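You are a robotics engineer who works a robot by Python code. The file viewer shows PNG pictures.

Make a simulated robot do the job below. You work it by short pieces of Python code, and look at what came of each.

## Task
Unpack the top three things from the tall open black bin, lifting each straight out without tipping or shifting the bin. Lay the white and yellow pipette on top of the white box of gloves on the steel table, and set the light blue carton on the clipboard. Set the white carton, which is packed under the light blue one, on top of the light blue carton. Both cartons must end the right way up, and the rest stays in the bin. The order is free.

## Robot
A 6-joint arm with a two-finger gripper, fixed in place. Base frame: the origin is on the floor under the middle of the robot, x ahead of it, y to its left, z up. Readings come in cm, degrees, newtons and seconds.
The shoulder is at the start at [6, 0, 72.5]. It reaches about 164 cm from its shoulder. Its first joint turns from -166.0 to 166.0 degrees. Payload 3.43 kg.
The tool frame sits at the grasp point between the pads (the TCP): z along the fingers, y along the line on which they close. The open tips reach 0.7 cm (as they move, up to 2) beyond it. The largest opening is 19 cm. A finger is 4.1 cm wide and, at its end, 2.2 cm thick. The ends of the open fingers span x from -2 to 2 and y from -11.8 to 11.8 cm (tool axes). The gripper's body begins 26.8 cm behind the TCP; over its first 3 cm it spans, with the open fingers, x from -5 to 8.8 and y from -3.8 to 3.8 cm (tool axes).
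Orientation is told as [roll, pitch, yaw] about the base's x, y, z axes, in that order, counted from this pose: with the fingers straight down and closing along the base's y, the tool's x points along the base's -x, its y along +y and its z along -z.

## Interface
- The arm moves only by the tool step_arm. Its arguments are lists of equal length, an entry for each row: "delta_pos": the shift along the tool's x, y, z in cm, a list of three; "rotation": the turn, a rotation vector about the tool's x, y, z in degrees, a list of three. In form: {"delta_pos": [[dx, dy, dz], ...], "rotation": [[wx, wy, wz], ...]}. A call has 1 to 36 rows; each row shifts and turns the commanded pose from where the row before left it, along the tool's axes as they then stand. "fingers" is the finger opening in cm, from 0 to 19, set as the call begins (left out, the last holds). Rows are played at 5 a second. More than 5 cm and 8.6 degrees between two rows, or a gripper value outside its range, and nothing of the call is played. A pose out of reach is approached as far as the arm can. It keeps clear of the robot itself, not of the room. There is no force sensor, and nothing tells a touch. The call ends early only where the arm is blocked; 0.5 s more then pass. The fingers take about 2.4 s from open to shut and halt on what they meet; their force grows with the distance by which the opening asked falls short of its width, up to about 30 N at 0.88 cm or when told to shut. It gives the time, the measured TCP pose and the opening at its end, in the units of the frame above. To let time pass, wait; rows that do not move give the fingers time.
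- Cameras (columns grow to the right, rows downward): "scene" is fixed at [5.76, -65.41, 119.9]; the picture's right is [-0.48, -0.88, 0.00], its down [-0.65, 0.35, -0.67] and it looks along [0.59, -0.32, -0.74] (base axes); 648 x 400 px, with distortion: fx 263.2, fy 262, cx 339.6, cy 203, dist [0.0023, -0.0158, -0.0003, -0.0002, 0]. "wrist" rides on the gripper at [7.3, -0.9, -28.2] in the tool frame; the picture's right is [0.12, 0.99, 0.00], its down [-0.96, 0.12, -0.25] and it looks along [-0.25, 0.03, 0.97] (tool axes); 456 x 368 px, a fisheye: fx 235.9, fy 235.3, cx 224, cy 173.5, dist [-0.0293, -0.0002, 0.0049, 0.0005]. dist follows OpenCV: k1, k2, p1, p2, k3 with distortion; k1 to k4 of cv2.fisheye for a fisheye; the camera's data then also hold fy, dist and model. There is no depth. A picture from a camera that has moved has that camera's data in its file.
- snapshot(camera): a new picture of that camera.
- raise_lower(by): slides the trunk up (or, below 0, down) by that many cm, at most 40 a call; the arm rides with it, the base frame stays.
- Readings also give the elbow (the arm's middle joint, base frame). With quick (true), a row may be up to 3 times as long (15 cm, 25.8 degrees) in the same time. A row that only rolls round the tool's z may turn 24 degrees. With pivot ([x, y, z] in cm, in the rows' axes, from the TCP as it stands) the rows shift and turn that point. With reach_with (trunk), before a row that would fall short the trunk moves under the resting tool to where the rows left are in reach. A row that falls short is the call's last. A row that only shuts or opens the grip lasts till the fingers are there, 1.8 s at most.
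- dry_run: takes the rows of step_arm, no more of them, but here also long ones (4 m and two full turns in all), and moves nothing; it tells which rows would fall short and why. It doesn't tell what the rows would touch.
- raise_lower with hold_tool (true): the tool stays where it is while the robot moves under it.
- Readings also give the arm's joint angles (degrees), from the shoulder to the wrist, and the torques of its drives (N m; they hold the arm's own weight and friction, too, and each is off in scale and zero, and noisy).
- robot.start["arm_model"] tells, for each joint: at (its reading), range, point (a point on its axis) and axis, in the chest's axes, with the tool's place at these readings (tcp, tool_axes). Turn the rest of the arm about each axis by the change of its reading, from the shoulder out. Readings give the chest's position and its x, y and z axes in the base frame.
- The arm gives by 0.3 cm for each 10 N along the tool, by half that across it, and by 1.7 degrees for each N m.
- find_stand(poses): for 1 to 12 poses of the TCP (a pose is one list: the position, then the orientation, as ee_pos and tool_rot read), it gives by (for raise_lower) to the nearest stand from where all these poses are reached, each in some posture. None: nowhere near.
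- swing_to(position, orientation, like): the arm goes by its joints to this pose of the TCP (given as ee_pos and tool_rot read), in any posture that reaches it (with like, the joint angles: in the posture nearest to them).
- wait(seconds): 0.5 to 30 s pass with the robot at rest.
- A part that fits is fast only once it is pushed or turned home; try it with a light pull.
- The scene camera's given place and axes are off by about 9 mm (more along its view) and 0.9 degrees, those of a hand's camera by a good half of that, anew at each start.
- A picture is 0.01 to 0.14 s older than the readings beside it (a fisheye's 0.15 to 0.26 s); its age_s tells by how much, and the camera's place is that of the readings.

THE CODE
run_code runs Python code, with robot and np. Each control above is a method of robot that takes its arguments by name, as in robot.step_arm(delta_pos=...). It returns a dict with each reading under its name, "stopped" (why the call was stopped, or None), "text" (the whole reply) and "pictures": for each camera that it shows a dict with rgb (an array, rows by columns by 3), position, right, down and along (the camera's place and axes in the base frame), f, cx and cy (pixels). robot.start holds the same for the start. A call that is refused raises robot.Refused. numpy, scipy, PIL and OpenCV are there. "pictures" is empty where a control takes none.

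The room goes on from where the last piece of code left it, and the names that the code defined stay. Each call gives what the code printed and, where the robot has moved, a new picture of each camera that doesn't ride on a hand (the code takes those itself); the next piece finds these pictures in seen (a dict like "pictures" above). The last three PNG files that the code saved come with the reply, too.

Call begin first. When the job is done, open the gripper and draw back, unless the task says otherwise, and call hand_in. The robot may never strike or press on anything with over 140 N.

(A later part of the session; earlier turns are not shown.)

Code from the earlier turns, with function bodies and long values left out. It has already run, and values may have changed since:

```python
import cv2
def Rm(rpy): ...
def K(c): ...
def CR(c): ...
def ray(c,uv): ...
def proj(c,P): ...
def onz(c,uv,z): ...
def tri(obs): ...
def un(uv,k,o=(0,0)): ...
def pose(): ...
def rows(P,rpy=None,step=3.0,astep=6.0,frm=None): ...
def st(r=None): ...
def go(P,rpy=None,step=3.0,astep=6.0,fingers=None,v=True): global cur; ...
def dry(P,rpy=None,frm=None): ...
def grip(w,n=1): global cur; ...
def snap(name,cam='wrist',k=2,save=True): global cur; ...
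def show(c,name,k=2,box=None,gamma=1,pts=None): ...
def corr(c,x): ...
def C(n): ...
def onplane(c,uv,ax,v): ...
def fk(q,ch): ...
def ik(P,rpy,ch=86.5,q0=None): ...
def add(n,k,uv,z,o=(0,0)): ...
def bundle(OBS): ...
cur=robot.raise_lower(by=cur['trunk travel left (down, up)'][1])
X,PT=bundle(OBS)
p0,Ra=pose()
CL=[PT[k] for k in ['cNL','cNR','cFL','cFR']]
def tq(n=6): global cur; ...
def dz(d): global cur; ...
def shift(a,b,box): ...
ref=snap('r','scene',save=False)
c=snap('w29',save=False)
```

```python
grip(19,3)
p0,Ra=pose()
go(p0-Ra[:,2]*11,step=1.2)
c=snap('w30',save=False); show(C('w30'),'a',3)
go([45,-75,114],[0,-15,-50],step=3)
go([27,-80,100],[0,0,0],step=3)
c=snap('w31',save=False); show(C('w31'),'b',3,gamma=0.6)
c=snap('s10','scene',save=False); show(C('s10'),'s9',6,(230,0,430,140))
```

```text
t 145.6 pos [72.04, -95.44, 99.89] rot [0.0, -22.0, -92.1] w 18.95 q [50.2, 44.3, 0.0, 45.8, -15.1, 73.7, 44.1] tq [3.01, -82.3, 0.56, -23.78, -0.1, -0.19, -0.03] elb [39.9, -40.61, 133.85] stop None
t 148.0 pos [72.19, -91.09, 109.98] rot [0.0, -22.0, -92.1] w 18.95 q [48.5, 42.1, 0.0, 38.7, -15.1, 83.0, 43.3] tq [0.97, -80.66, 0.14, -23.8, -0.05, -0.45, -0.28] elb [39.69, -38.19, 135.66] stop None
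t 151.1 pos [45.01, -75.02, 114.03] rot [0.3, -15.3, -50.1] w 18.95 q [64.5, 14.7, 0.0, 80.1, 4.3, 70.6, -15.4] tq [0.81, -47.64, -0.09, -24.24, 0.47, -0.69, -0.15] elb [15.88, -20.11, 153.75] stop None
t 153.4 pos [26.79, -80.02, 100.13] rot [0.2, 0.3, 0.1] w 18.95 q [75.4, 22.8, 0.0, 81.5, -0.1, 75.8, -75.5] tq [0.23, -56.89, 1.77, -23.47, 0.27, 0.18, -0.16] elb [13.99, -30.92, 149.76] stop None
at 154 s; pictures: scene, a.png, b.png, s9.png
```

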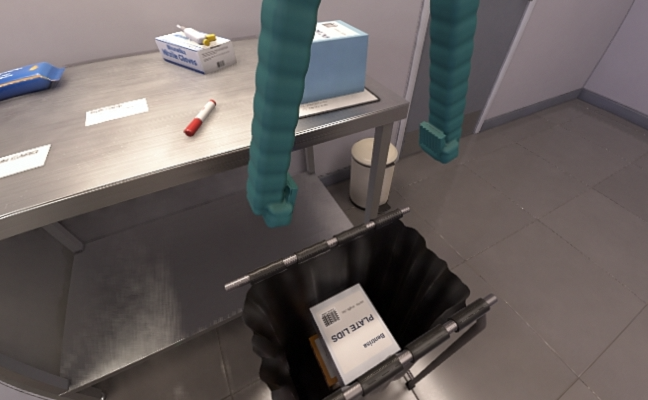

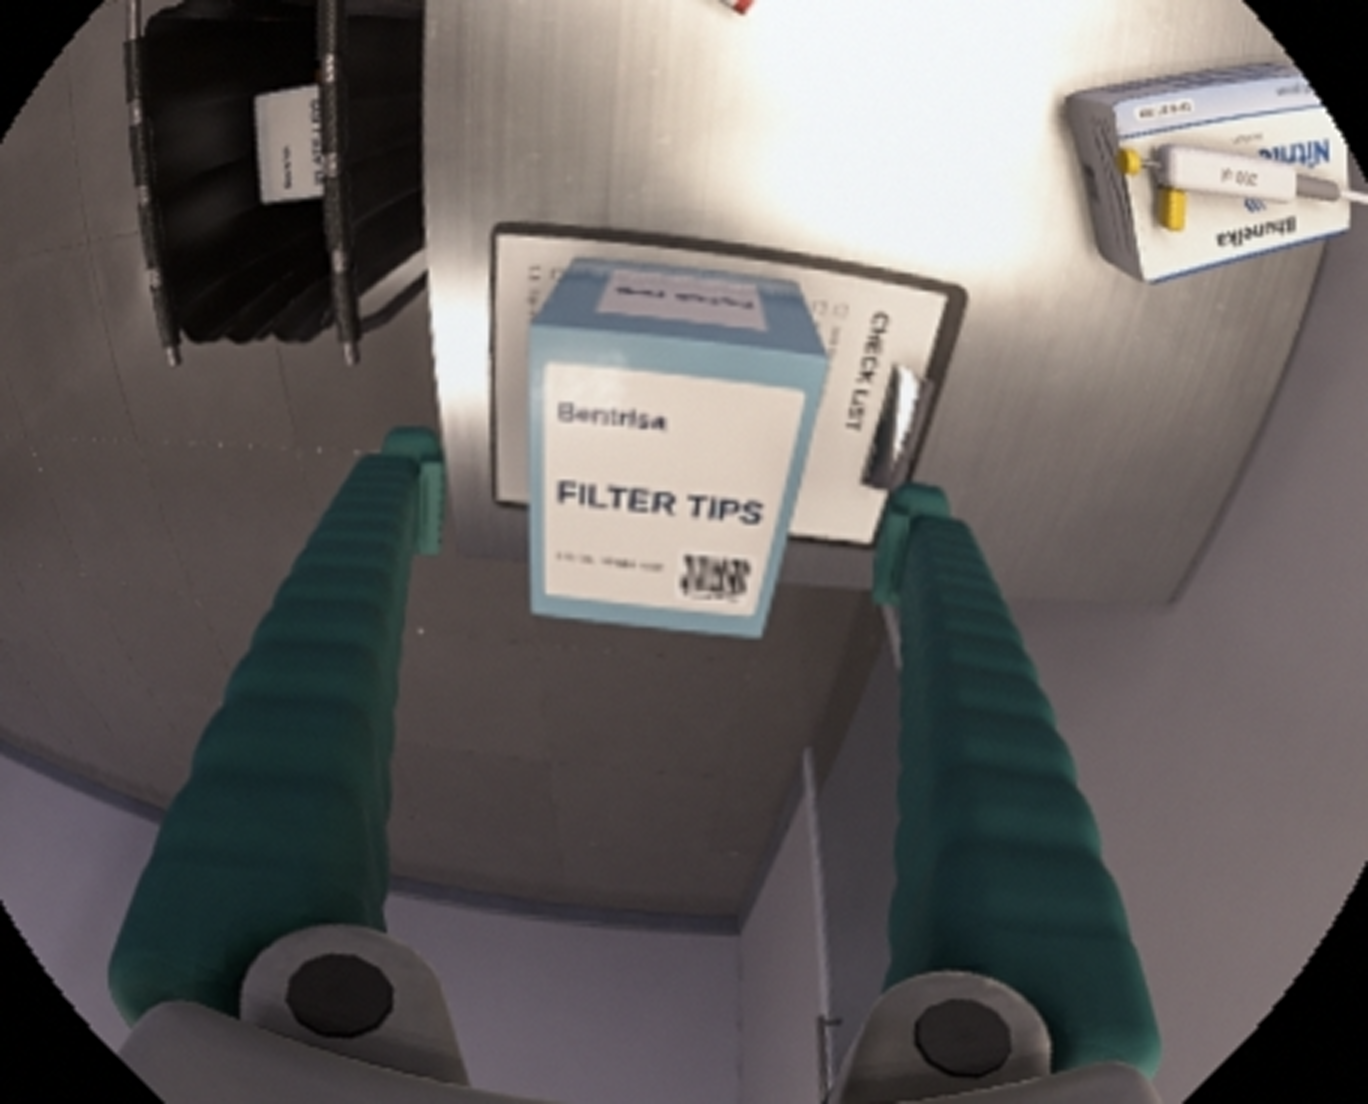

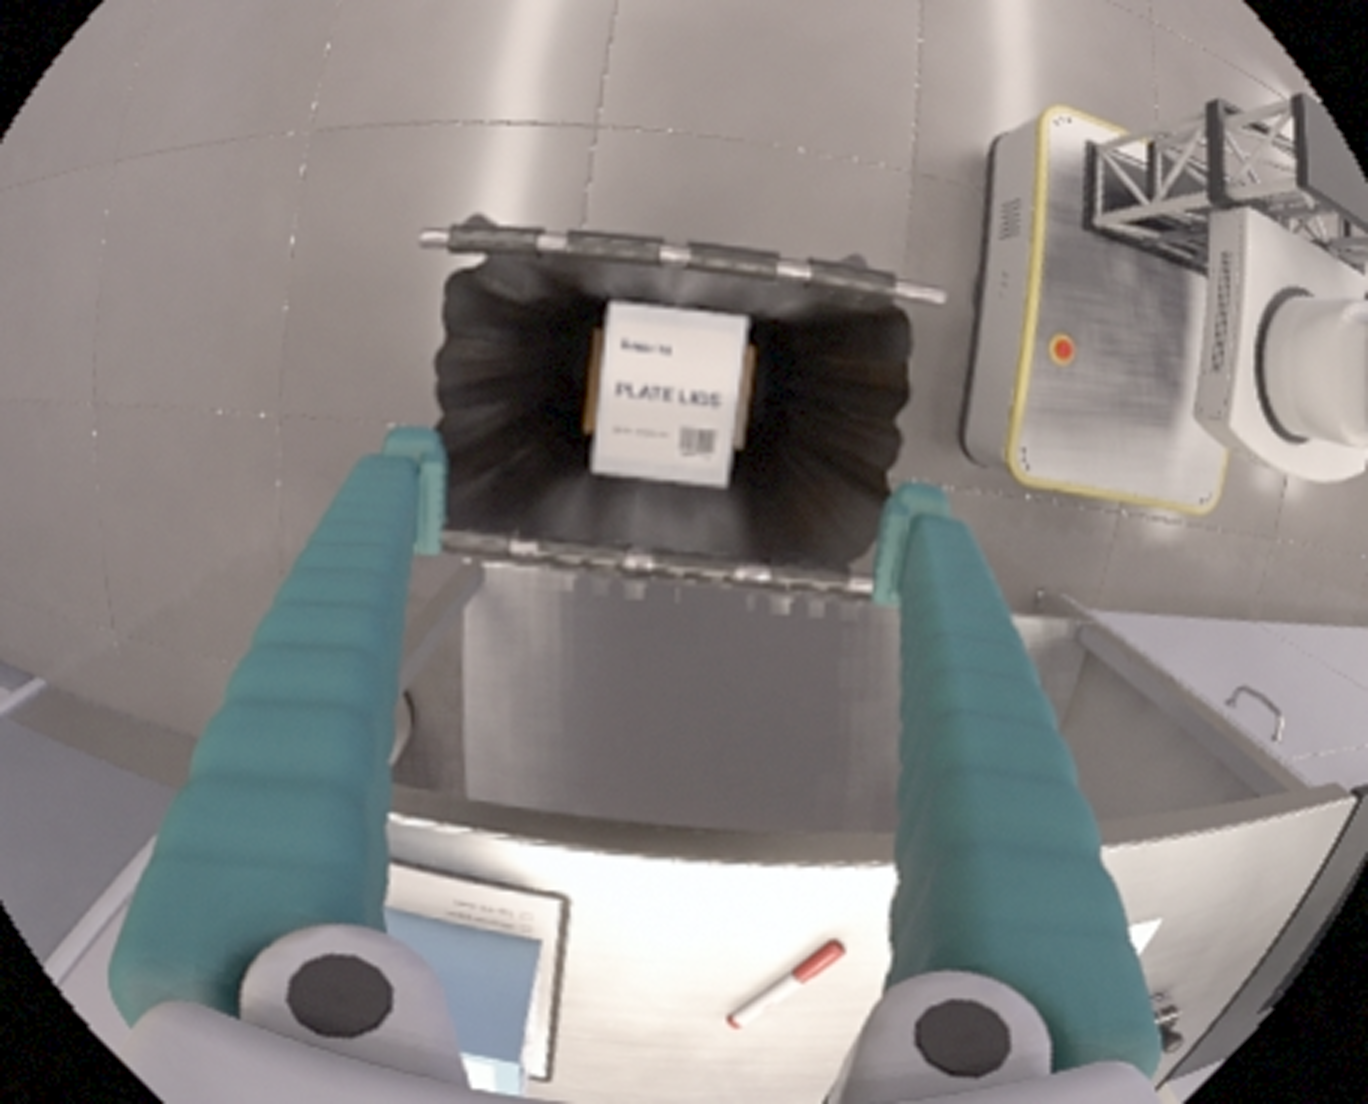

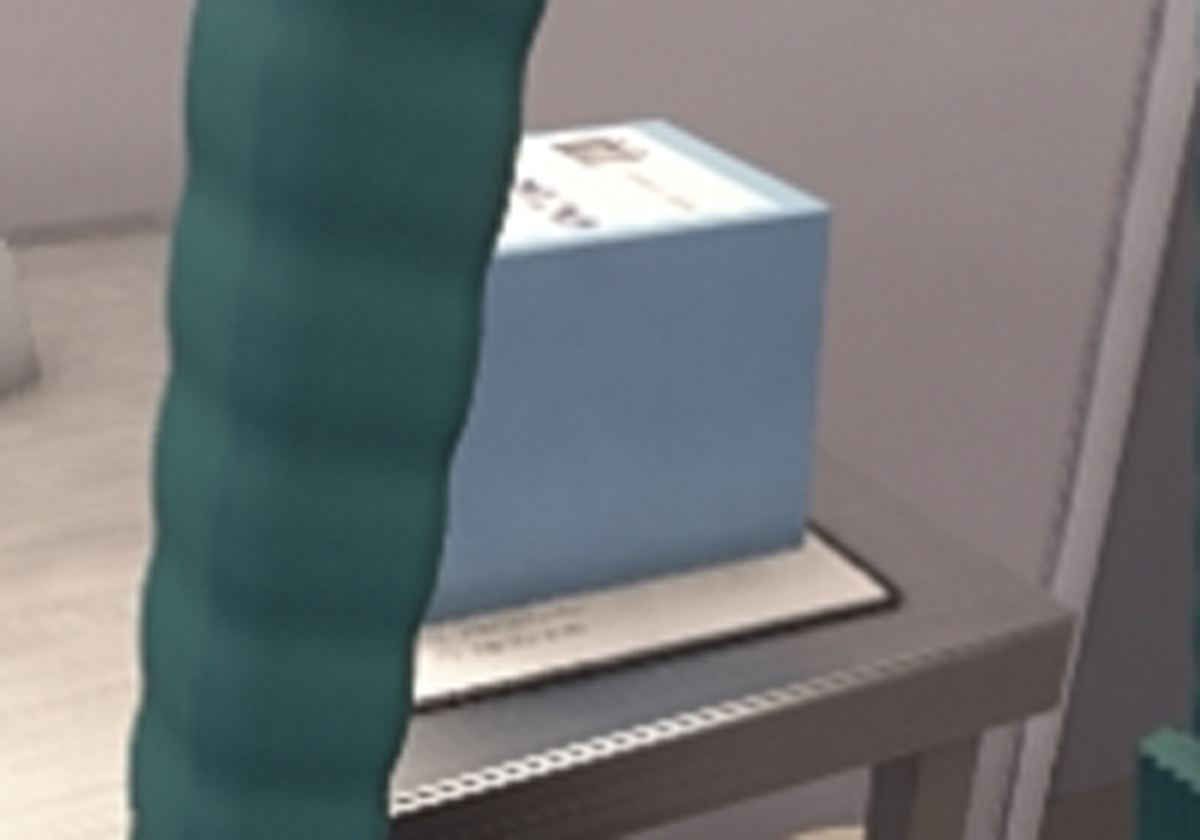

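```python
cs=C('s')
def intool(c,p,rpy):
    Ra=Rm(rpy);d=dict(c);d['position']=Ra.T@(c['position']-np.array(p))
    for k in ['right','down','along']: d[k]=Ra.T@c[k]
    return d
v1=intool(cs,[24.97,-78.17,67.8],[0,-30.2,-90.2]);v2=intool(cs,[24.73,-80.01,77.91],[.1,-21.9,-.1]);v3=intool(cs,[25.05,-74.23,75.13],[-.1,-29.9,-90]);v4=intool(cs,[24.88,-78.12,70.62],[0,-30.2,-90.2])
print('box on stalk',tri([(v1,(190,322)),(v2,(546,319)),(v3,(107,315)),(v4,(177,316))]))
print('side box',tri([(v1,(272,257)),(v2,(428,183)),(v3,(221,227)),(v4,(268,244))]))
print('blue top',[onz(C('w30'),un(u,3),103.1).round(2) for u in [(530,322),(827,354),(762,637),(531,611)]])
print('white top',[onz(C('w31'),un(u,3),51.9).round(2) for u in [(607,300),(749,315),(728,488),(590,473)]])
for n,a,b in [('A',(607,300),(504,218)),('B',(749,315),(506,90)),('C',(728,488),(686,94)),('D',(590,473),(676,225))]:
    print(n,tri([(C('w31'),un(a,3)),(C('w27'),un(b,3))]))
for n,u in [('marker cap',(465,335)),('marker end',(537,253)),('card1',(213,314)),('card1',(371,277)),('card2',(127,361)),('card2',(110,414))]: print(n,onz(cs,un(u,2.5),90).round(1))
for n,u in [('card2',(691,267)),('card2',(768,284)),('card2',(752,335)),('card2',(672,320)),('stamp',(770,400)),('edge',(600,140))]: print(n,onz(C('w6'),un(u,2),90).round(1))
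```

```text
box on stalk (array([  7.51,  -0.9 , -29.83]), [[-1.2, 2.0], [-3.1, -1.3], [-0.6, -0.7], [0.0, -0.5]])
side box (array([ -4.15,  -0.11, -28.31]), [[1.9, -0.2], [-1.0, 0.0], [-4.3, 1.7], [0.9, -0.8]])
blue top [array([ 65.29, -85.51, 103.1 ]), array([ 79.54, -85.92, 103.1 ]), array([  79.13, -105.06,  103.1 ]), array([  64.54, -104.44,  103.1 ])]
white top [array([ 15.33, -87.97,  51.9 ]), array([ 15.2 , -72.48,  51.9 ]), array([ 34.63, -72.37,  51.9 ]), array([ 34.67, -87.87,  51.9 ])]
A (array([ 15.16, -87.88,  50.83]), [[0.6, -0.3], [0.3, 0.5]])
B (array([ 15.19, -72.45,  51.3 ]), [[-0.1, 0.1], [-0.1, -0.1]])
C (array([ 34.54, -72.43,  52.37]), [[-0.1, 0.0], [-0.0, -0.0]])
D (array([ 34.69, -87.77,  51.22]), [[0.5, -0.2], [0.3, 0.5]])
marker cap [ 64.8 -61.1  90. ]
marker end [ 77.3 -69.2  90. ]
card1 [ 79.3 -41.8  90. ]
card1 [ 79.7 -54.5  90. ]
card2 [ 74.3 -36.   90. ]
card2 [ 66.5 -36.2  90. ]
card2 [ 66.3 -36.1  90. ]
card2 [ 66.3 -23.6  90. ]
card2 [ 74.  -22.6  90. ]
card2 [ 73.7 -36.2  90. ]
stamp [ 84.7 -12.5  90. ]
edge [ 54.4 -50.6  90. ]
at 154 s; pictures: none, as the robot has not moved
```

```python
CW=[[15.4,-87.65,51.9],[15.4,-72.45,51.9],[34.6,-72.45,51.9],[34.6,-87.65,51.9]]
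print(ik([25,-80,48.9],[0,0,0]))
go([25,-80.05,72],[0,0,0],step=2.5,fingers=18.5)
c=snap('w32',save=False); show(C('w32'),'a',3,gamma=0.6,pts=CW)
go([25,-80.05,57],[0,0,0],step=1.5)
c=snap('w33',save=False); show(C('w33'),'b',3,gamma=0.6,pts=CW)
```

```text
(array([ 76.6,  45.1,   0. , 106.2,   0. ,  28.7, -76.7]), np.float64(0.0), np.float64(82.3))
t 156.9 pos [25.07, -80.14, 72.07] rot [0.1, 0.4, 0.1] w 18.45 q [76.5, 31.6, 0.0, 100.3, -0.3, 48.2, -76.4] tq [2.72, -65.67, 0.46, -20.11, 0.2, -0.01, -0.28] elb [15.59, -39.92, 144.04] stop None
t 160.0 pos [25.06, -79.72, 56.72] rot [0.0, -0.1, -0.4] w 18.45 q [76.6, 39.9, 0.0, 105.4, 0.2, 34.7, -76.4] tq [-0.31, -70.19, 1.12, -15.8, 0.41, 0.23, -0.09] elb [17.63, -47.56, 137.84] stop None
at 160 s; pictures: scene, a.png, b.png
```

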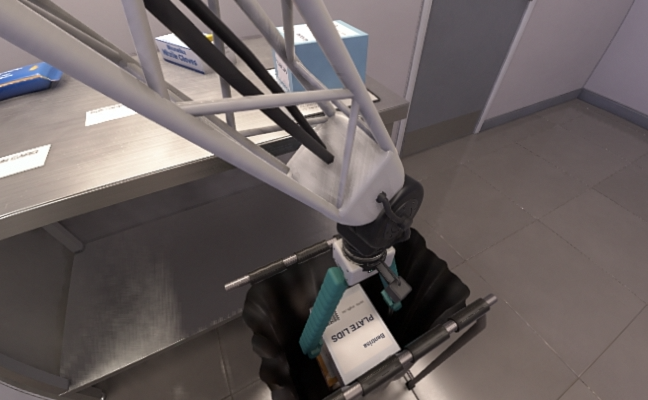

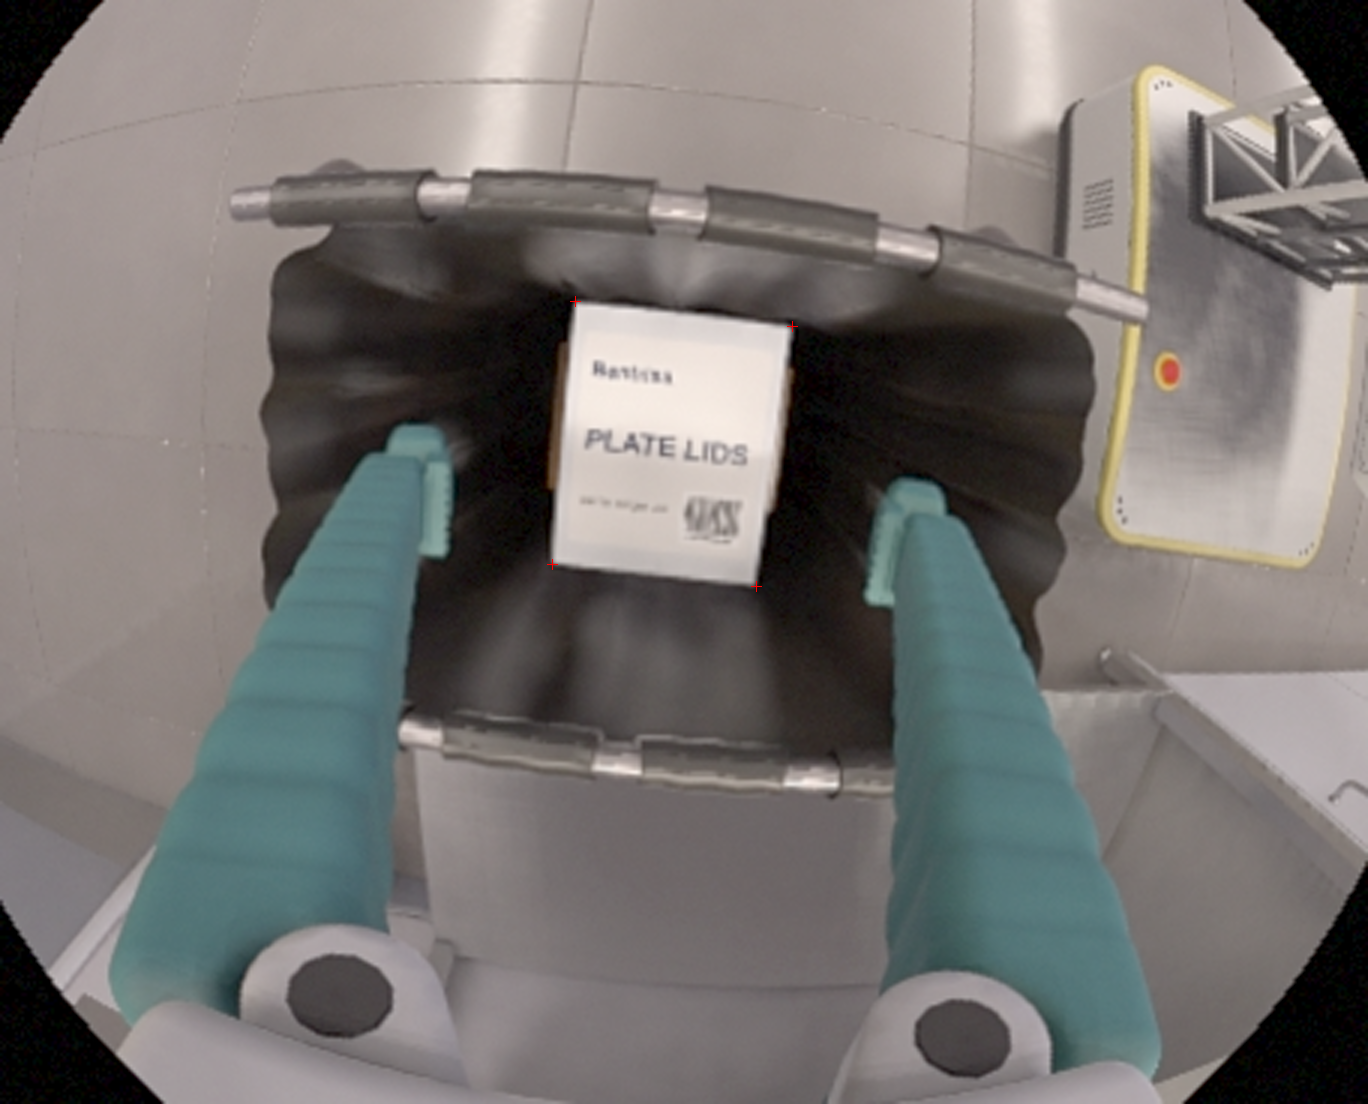

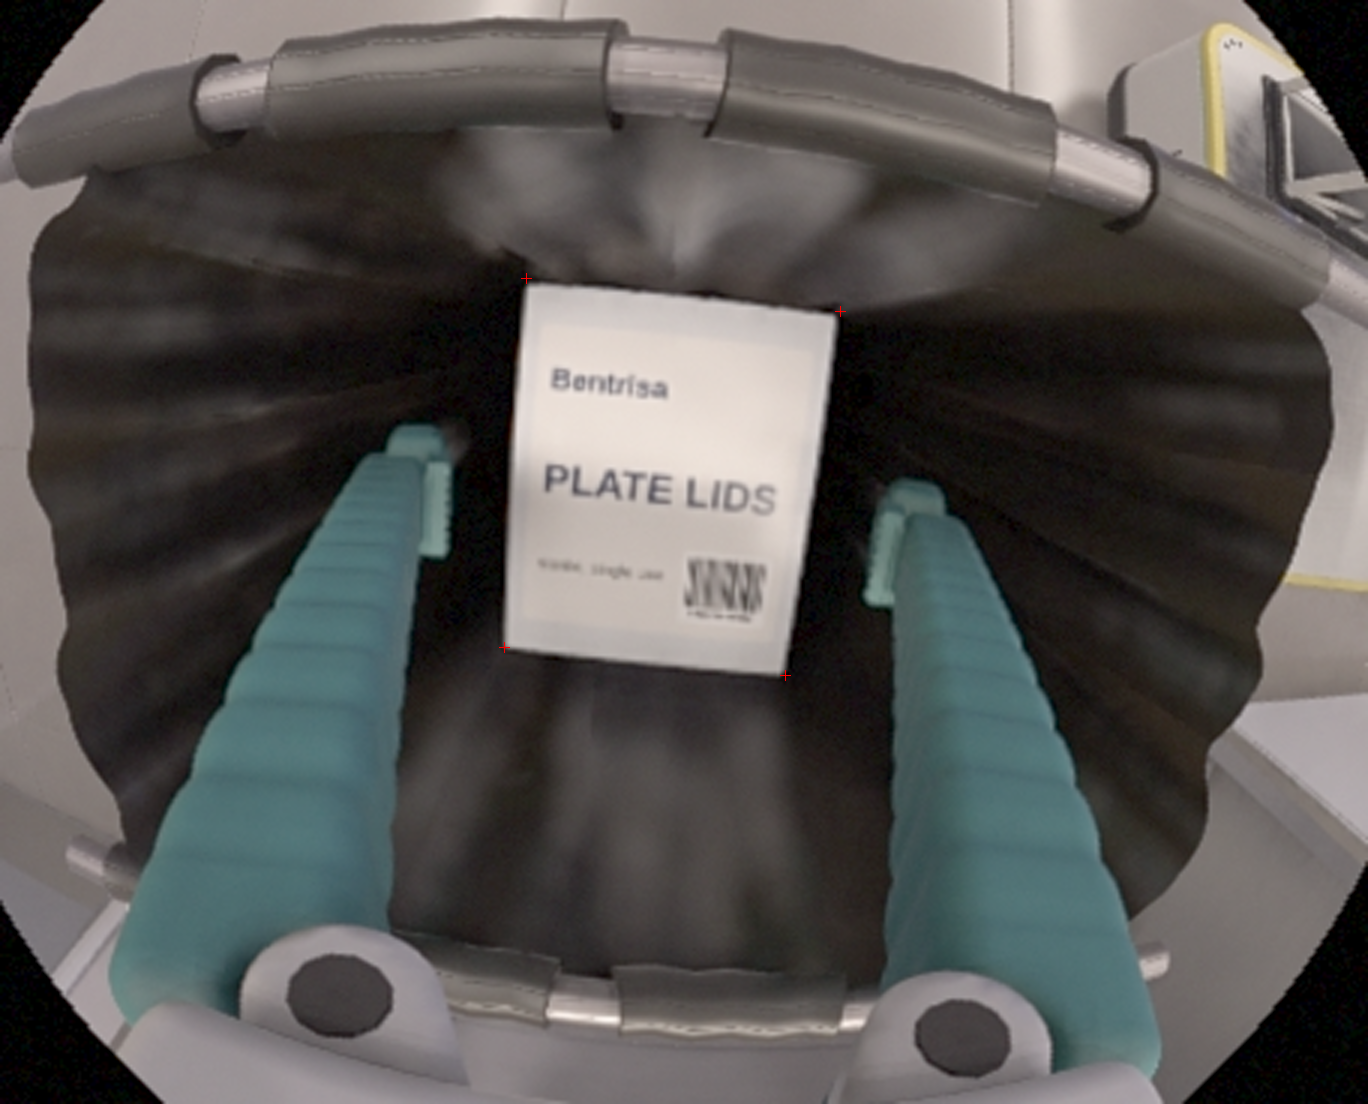

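```python
go([25,-80.05,52.5],[0,0,0],step=1)
go([25,-80.05,48.8],[0,0,0],step=0.8)
c=snap('w34',save=False); show(C('w34'),'a',3,gamma=0.6,pts=CW)
def squeeze(seq,need=0.2):
    global cur
    for w in seq:
        cur=robot.step_arm(delta_pos=[[0,0,0]]*4,rotation=[[0,0,0]]*4,fingers=w)
        cur=robot.wait(seconds=0.5)
        print(w,cur['gripper_width'])
        if cur['gripper_width']-w>=need: break
squeeze([17.0,16.65,16.3,15.95],0.15)
c=snap('w35',save=False); show(C('w35'),'b',3,gamma=0.6,pts=CW)
```

```text
t 161.9 pos [25.14, -80.08, 52.71] rot [0.0, -0.1, 0.1] w 18.45 q [76.7, 42.6, 0.0, 105.9, 0.2, 31.5, -76.9] tq [1.99, -71.91, 1.33, -15.57, 0.43, 0.32, -0.12] elb [18.08, -49.81, 135.4] stop None
t 163.4 pos [24.87, -80.23, 48.77] rot [0.0, -0.2, 0.1] w 18.45 q [76.8, 45.2, 0.0, 106.2, 0.3, 28.6, -77.1] tq [1.55, -73.98, 0.05, -14.34, 0.24, 0.18, -0.21] elb [18.09, -52.17, 133.28] stop None
17.0 16.96
16.65 16.69
16.3 16.32
15.95 16.12
at 172 s; pictures: scene, a.png, b.png
```

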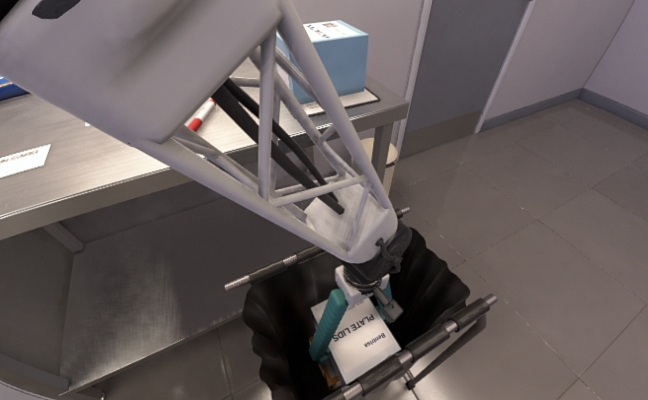

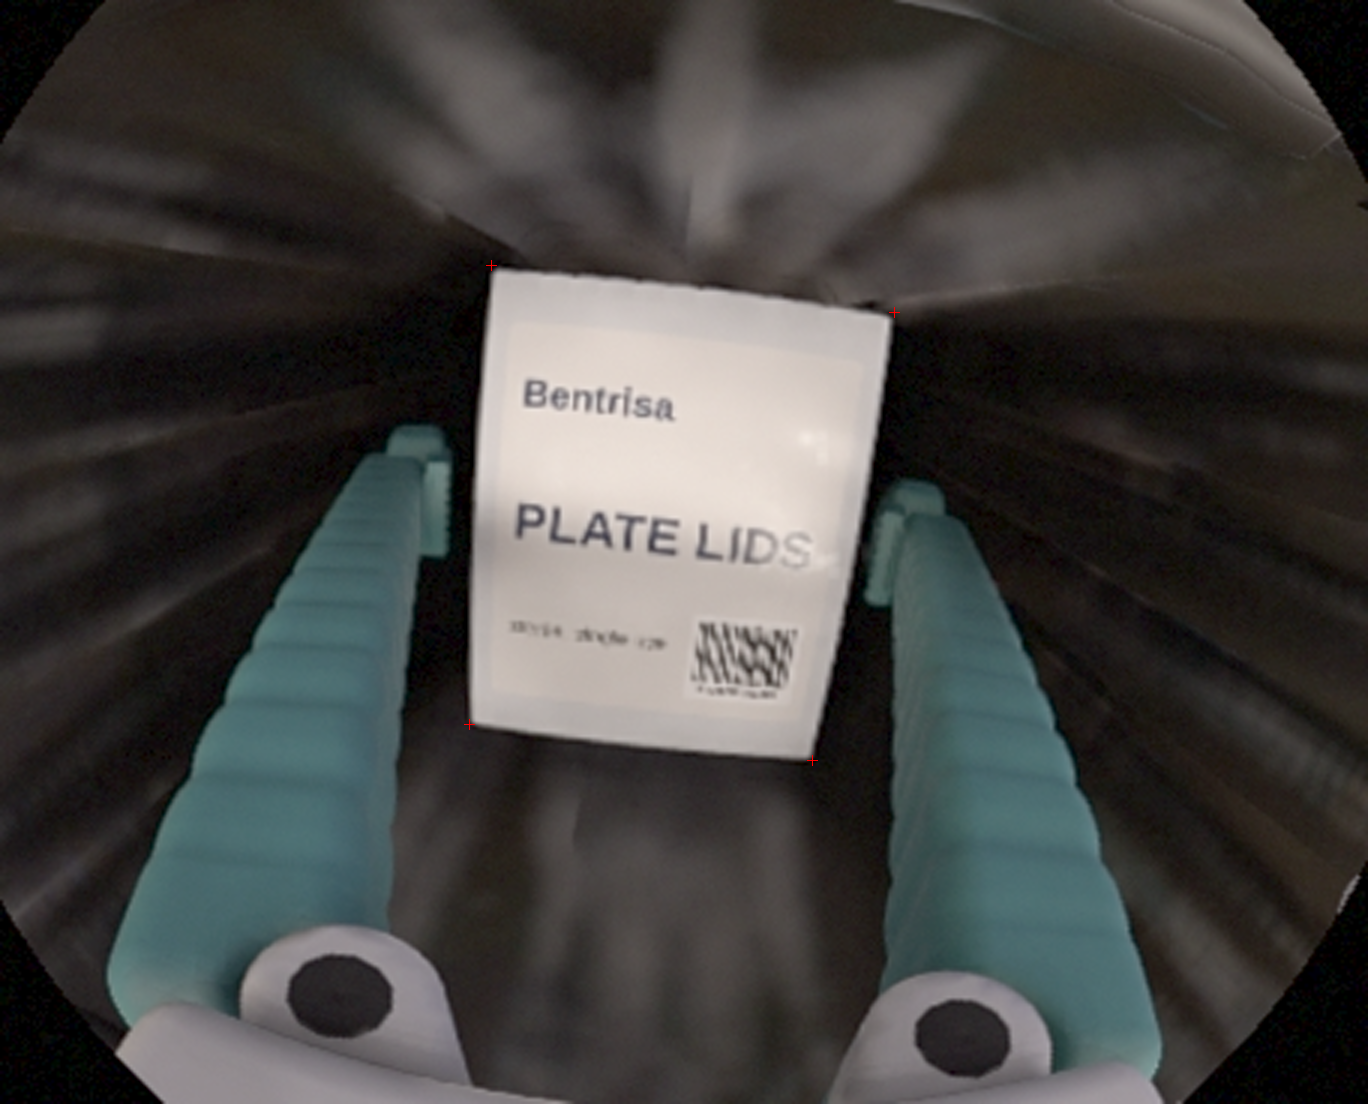

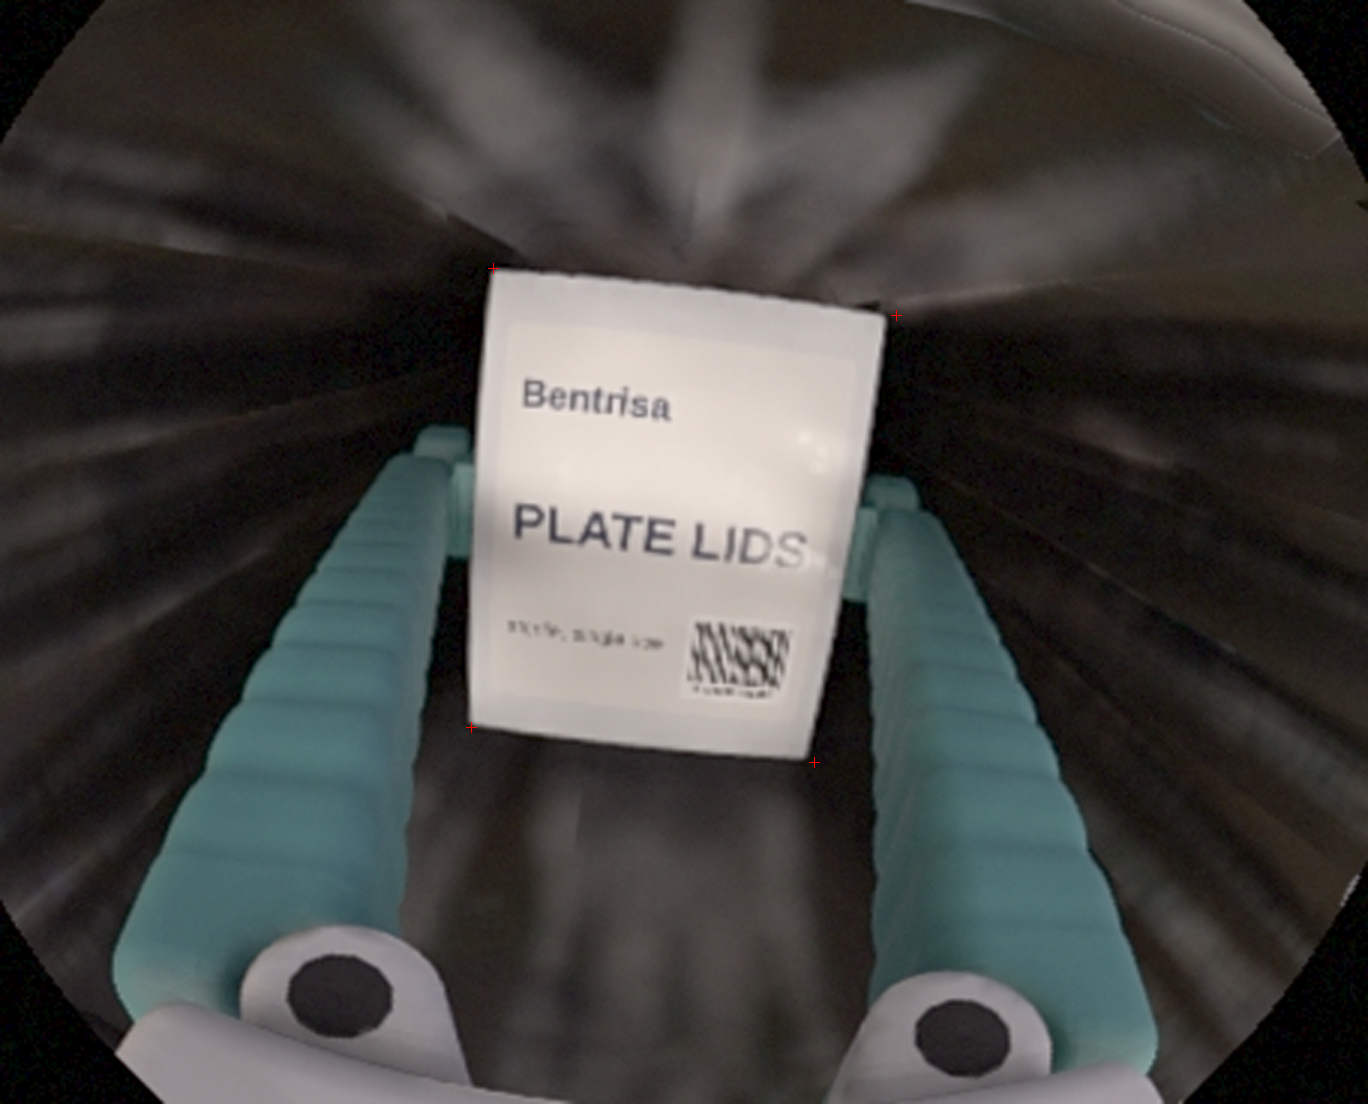

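```python
squeeze([15.78]); 
a=snap('w36',save=False); t0=tq(4); print(t0)
GW=pose()
go(np.array([*GW[0][:2],50.8]),[0,0,0],step=0.4)
t1=tq(4);print(t1)
b=snap('w37',save=False); print('slip px',shift(a,b,(165,115,275,240)),cur['gripper_width'])
show(C('w37'),'a',3,gamma=0.6)
```

```text
15.78 16.09
(array([  2.03, -74.14,   0.32, -13.88,   0.26,   0.15,  -0.13]), array([ 25.01, -80.32,  48.72]))
t 177.3 pos [24.87, -80.13, 50.84] rot [0.1, 0.0, 0.0] w 16.09 q [76.7, 43.8, 0.0, 105.9, -0.1, 30.3, -76.7] tq [2.55, -73.5, -0.37, -15.44, 0.26, 0.2, -0.3] elb [17.87, -51.04, 134.19] stop None
(array([ 1.110e+00, -7.543e+01,  4.100e-01, -1.620e+01,  2.800e-01,
        2.700e-01, -4.000e-02]), array([ 24.87, -80.15,  50.86]))
slip px [-0.01  0.13] 16.09
at 180 s; pictures: scene, a.png
```

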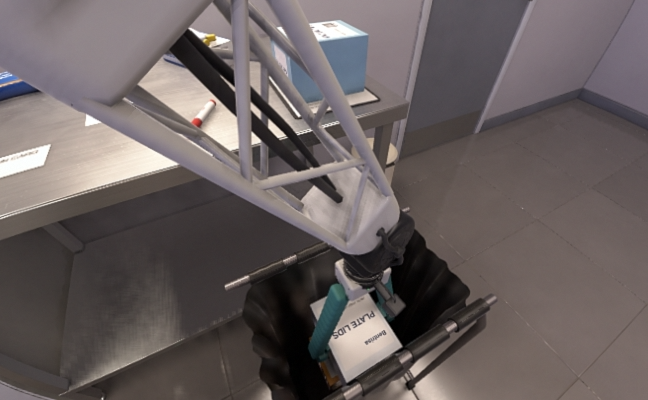

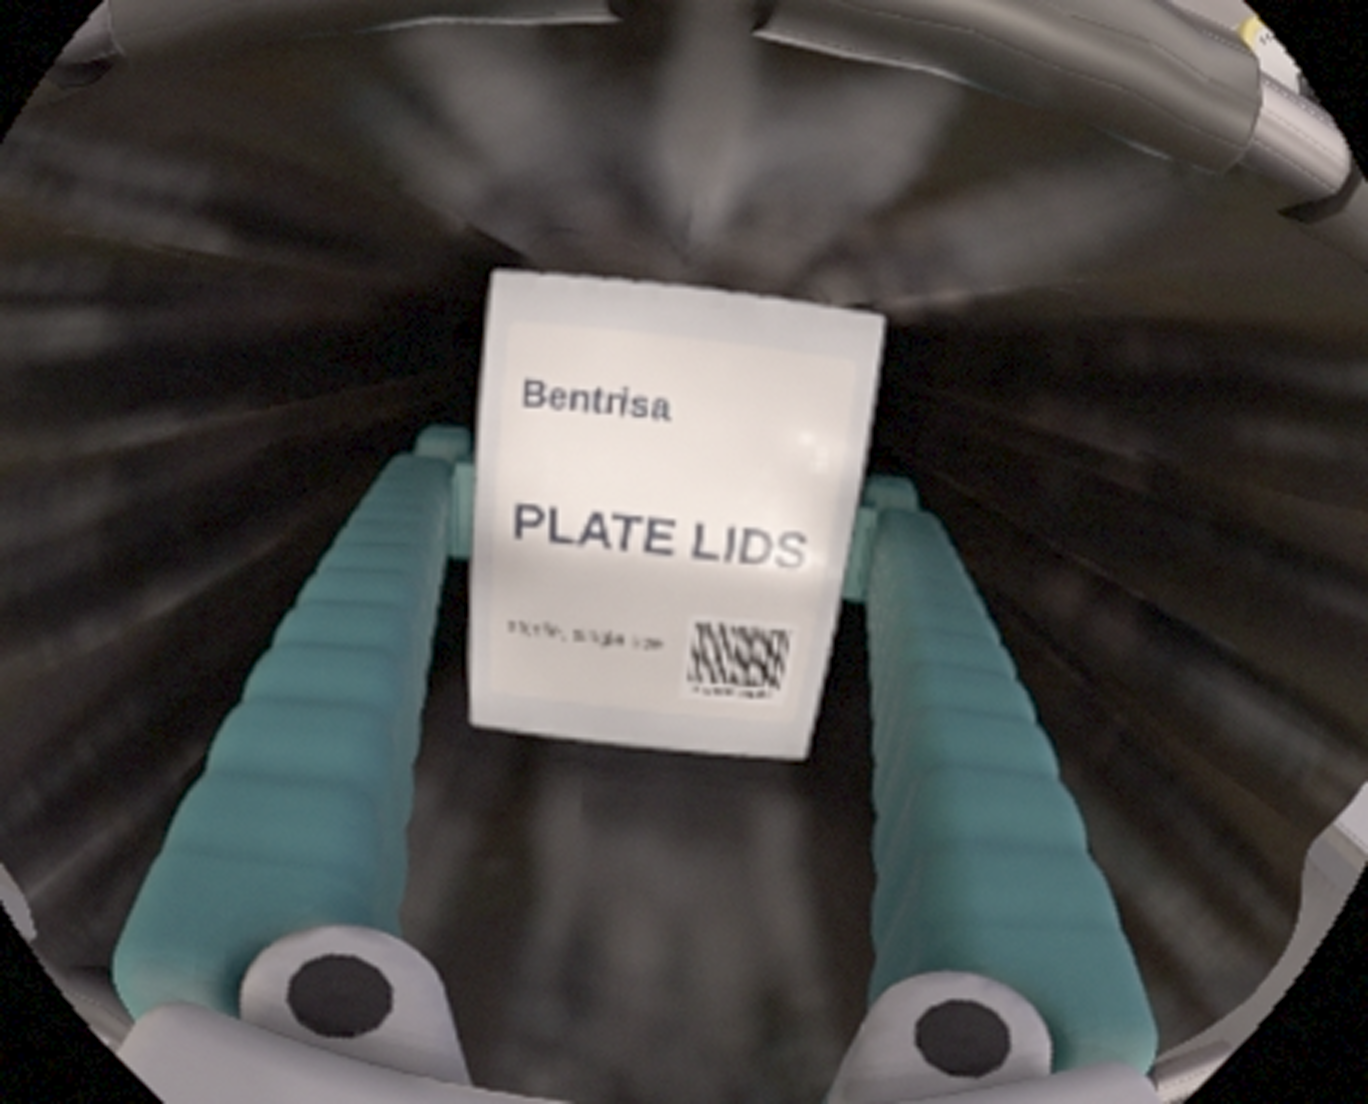

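```python
for z in (58,72,86):
    go([25,-80.1,z],[0,0,0],step=1.0)
    b=snap('t',save=False); print('slip px',shift(a,b,(165,115,275,240)),cur['gripper_width'])
go([25,-80.1,103],[0,0,0],step=1.5)
go([38,-76,104],[0,0,0],step=1.5)
c=snap('w38',save=False); show(C('w38'),'a',3,gamma=0.7); print('slip px',shift(a,c,(165,115,275,240)))
c=snap('s11','scene',save=False); show(C('s11'),'s8',2)
```

```text
t 181.9 pos [25.19, -79.98, 57.73] rot [0.1, 0.1, 0.0] w 16.09 q [76.5, 39.3, 0.0, 105.0, -0.1, 35.8, -76.5] tq [3.73, -73.46, 1.03, -17.85, 0.19, 0.24, -0.06] elb [17.25, -47.14, 138.32] stop None
slip px [-0.    0.05] 16.09
t 185.7 pos [25.25, -79.82, 72.01] rot [0.0, 0.0, 0.0] w 16.09 q [76.5, 31.4, 0.0, 100.7, 0.0, 47.9, -76.5] tq [1.22, -65.64, 0.54, -20.48, 0.28, 0.19, -0.45] elb [15.57, -39.97, 144.27] stop None
slip px [ 0.04 -0.18] 16.09
t 189.6 pos [24.98, -80.32, 86.24] rot [0.0, 0.0, 0.0] w 16.09 q [76.8, 25.9, 0.0, 92.6, 0.0, 61.6, -76.8] tq [0.33, -60.82, -0.44, -23.18, 0.22, 0.19, -0.3] elb [13.9, -34.25, 147.97] stop None
slip px [ 0.09 -0.17] 16.09
t 193.0 pos [24.98, -80.09, 102.93] rot [-0.1, 0.0, 0.1] w 16.09 q [76.6, 22.2, 0.0, 79.3, -0.1, 78.5, -76.7] tq [2.35, -58.42, 1.34, -23.75, 0.25, 0.12, -0.21] elb [13.2, -30.26, 150.17] stop None
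t 195.3 pos [38.09, -76.18, 104.18] rot [0.1, -0.2, 0.1] w 16.09 q [67.2, 22.4, 0.0, 77.7, 0.1, 80.0, -67.3] tq [2.24, -57.05, 1.22, -24.4, 0.34, 0.05, -0.06] elb [18.31, -28.89, 149.7] stop None
slip px [ 0.06 -0.21]
at 196 s; pictures: scene, a.png, s8.png
```

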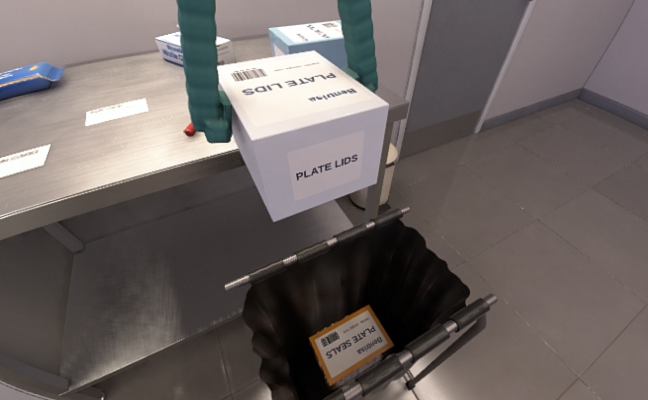

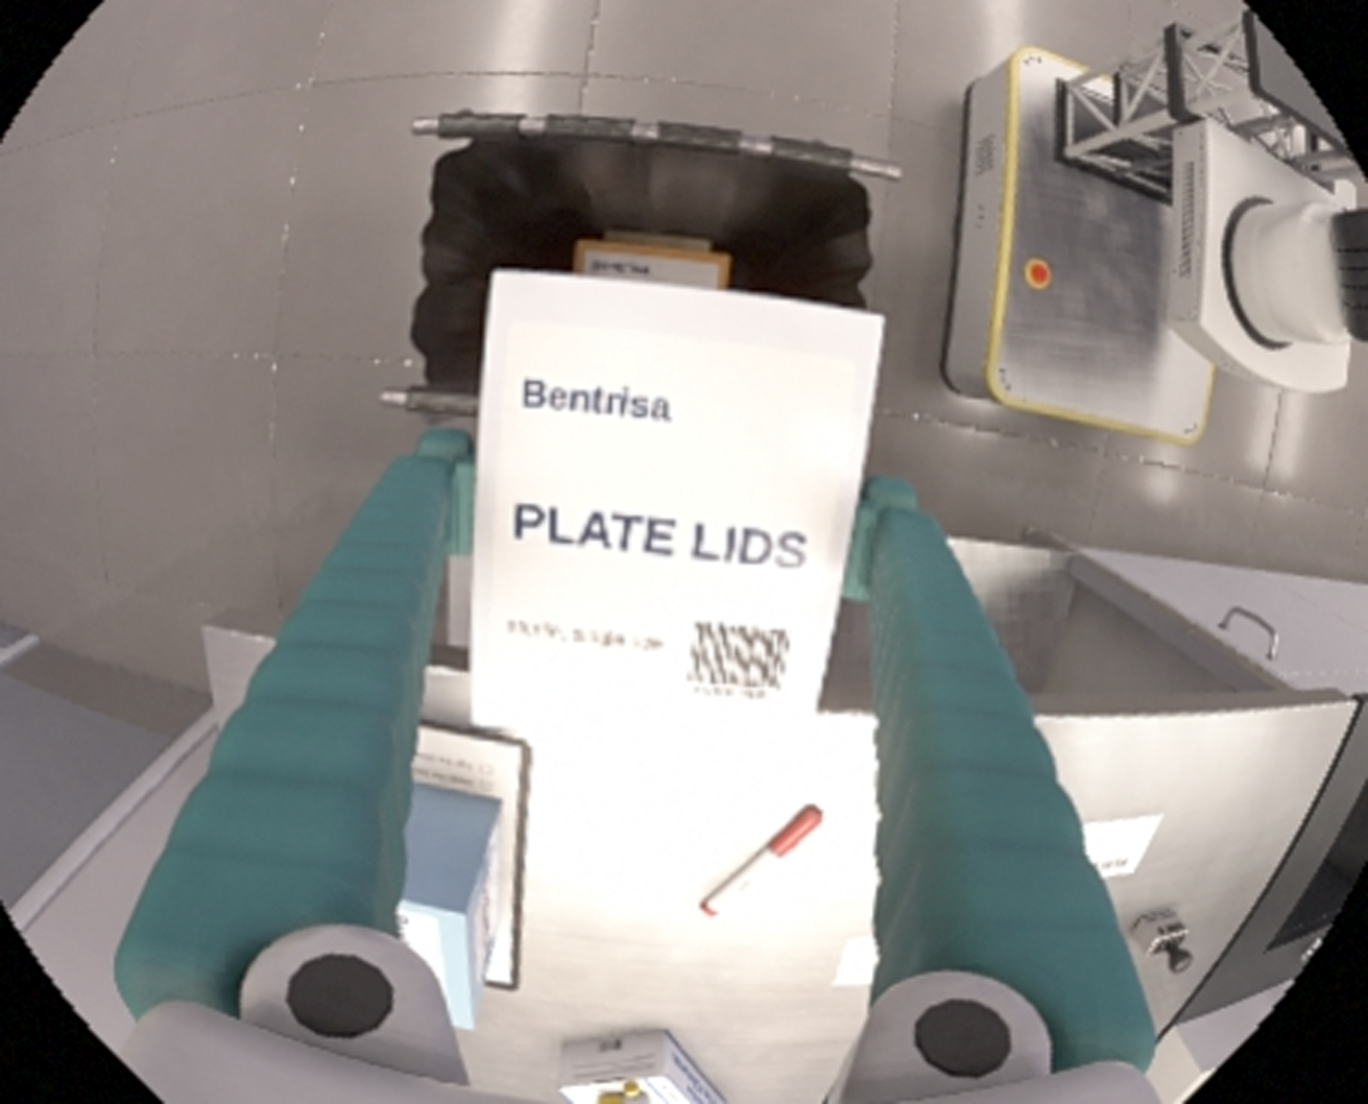

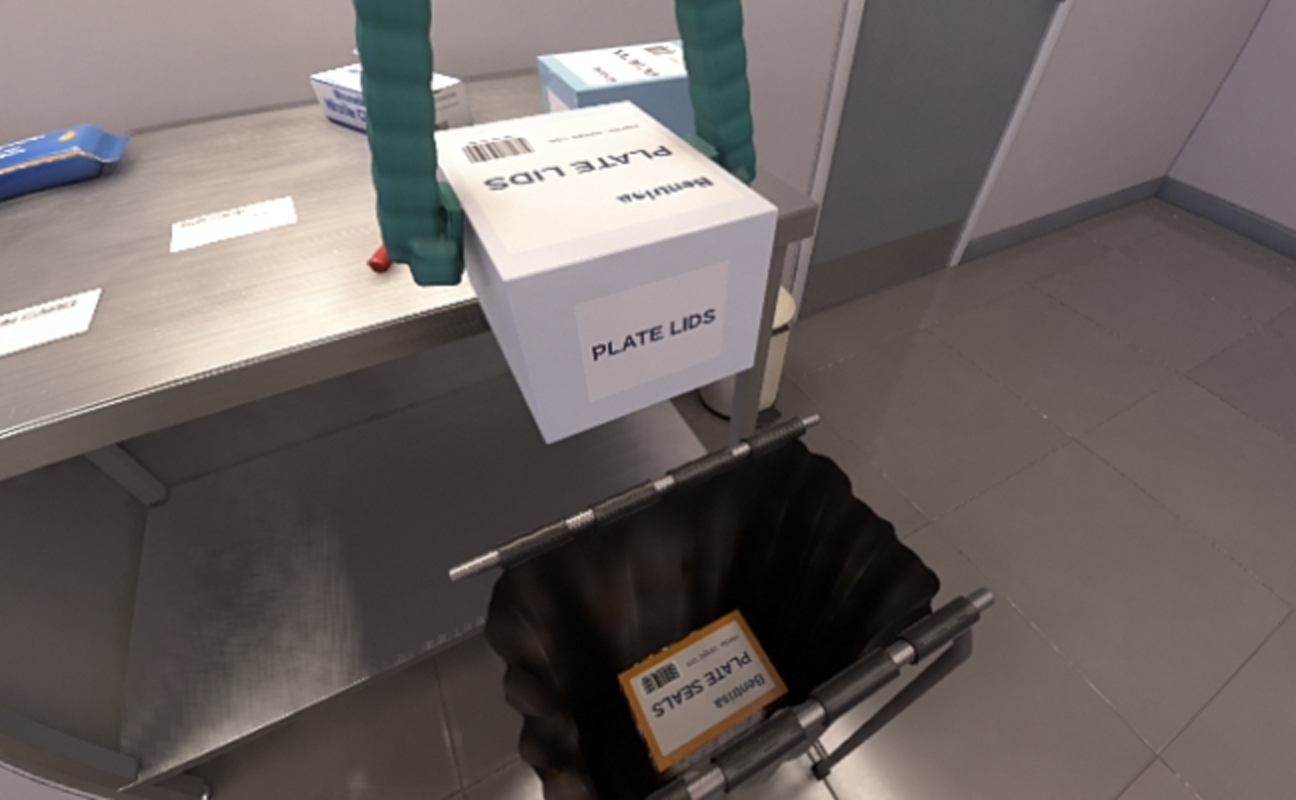

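```python
p0,Ra=pose()
T={}
for n,u,v in [('A',(493,268),(777,208)),('B',(886,315),(504,280))]:
    P,e=tri([(C('w38'),un(u,3)),(C('s11'),un(v,2))]);T[n]=P;print(n,P,(P-p0).round(2),e)
for n,v in [('A',(752,367)),('B',(548,443))]:
    P=onplane(C('s11'),un(v,2),0,T[n][0]);print(n,'bottom',P,(P-p0).round(2))
go([67,-48.5,104],[0,0,0],step=1.8)
c=snap('w39',save=False); show(C('w39'),'a',3,gamma=1); print('slip px',shift(a,c,(165,115,275,240)))
c=snap('s12','scene',save=False); show(C('s12'),'s8',4,(0,0,300,220),pts=[[67+i*9.5,-48.5+j*7.55,89.9] for i in(-1,1) for j in (-1,1)])
```

```text
A [ 28.5  -83.59 107.11] [-9.57 -7.41  2.94] [[0.0, 0.0], [0.0, -0.0]]
B [ 28.49 -68.91 107.22] [-9.58  7.27  3.05] [[-1.3, -0.6], [-2.1, -0.2]]
A bottom [ 28.5  -83.44  95.8 ] [-9.57 -7.26 -8.37]
B bottom [ 28.49 -69.    95.94] [-9.58  7.18 -8.23]
t 200.8 pos [66.94, -48.49, 103.52] rot [0.3, 0.2, 0.1] w 16.09 q [38.5, 18.6, 0.0, 84.2, 0.1, 77.6, -38.6] tq [1.66, -52.15, 1.89, -24.61, 0.21, 0.16, -0.13] elb [26.86, -16.8, 152.15] stop None
slip px [ 0.06 -0.23]
at 201 s; pictures: scene, a.png, s8.png
```

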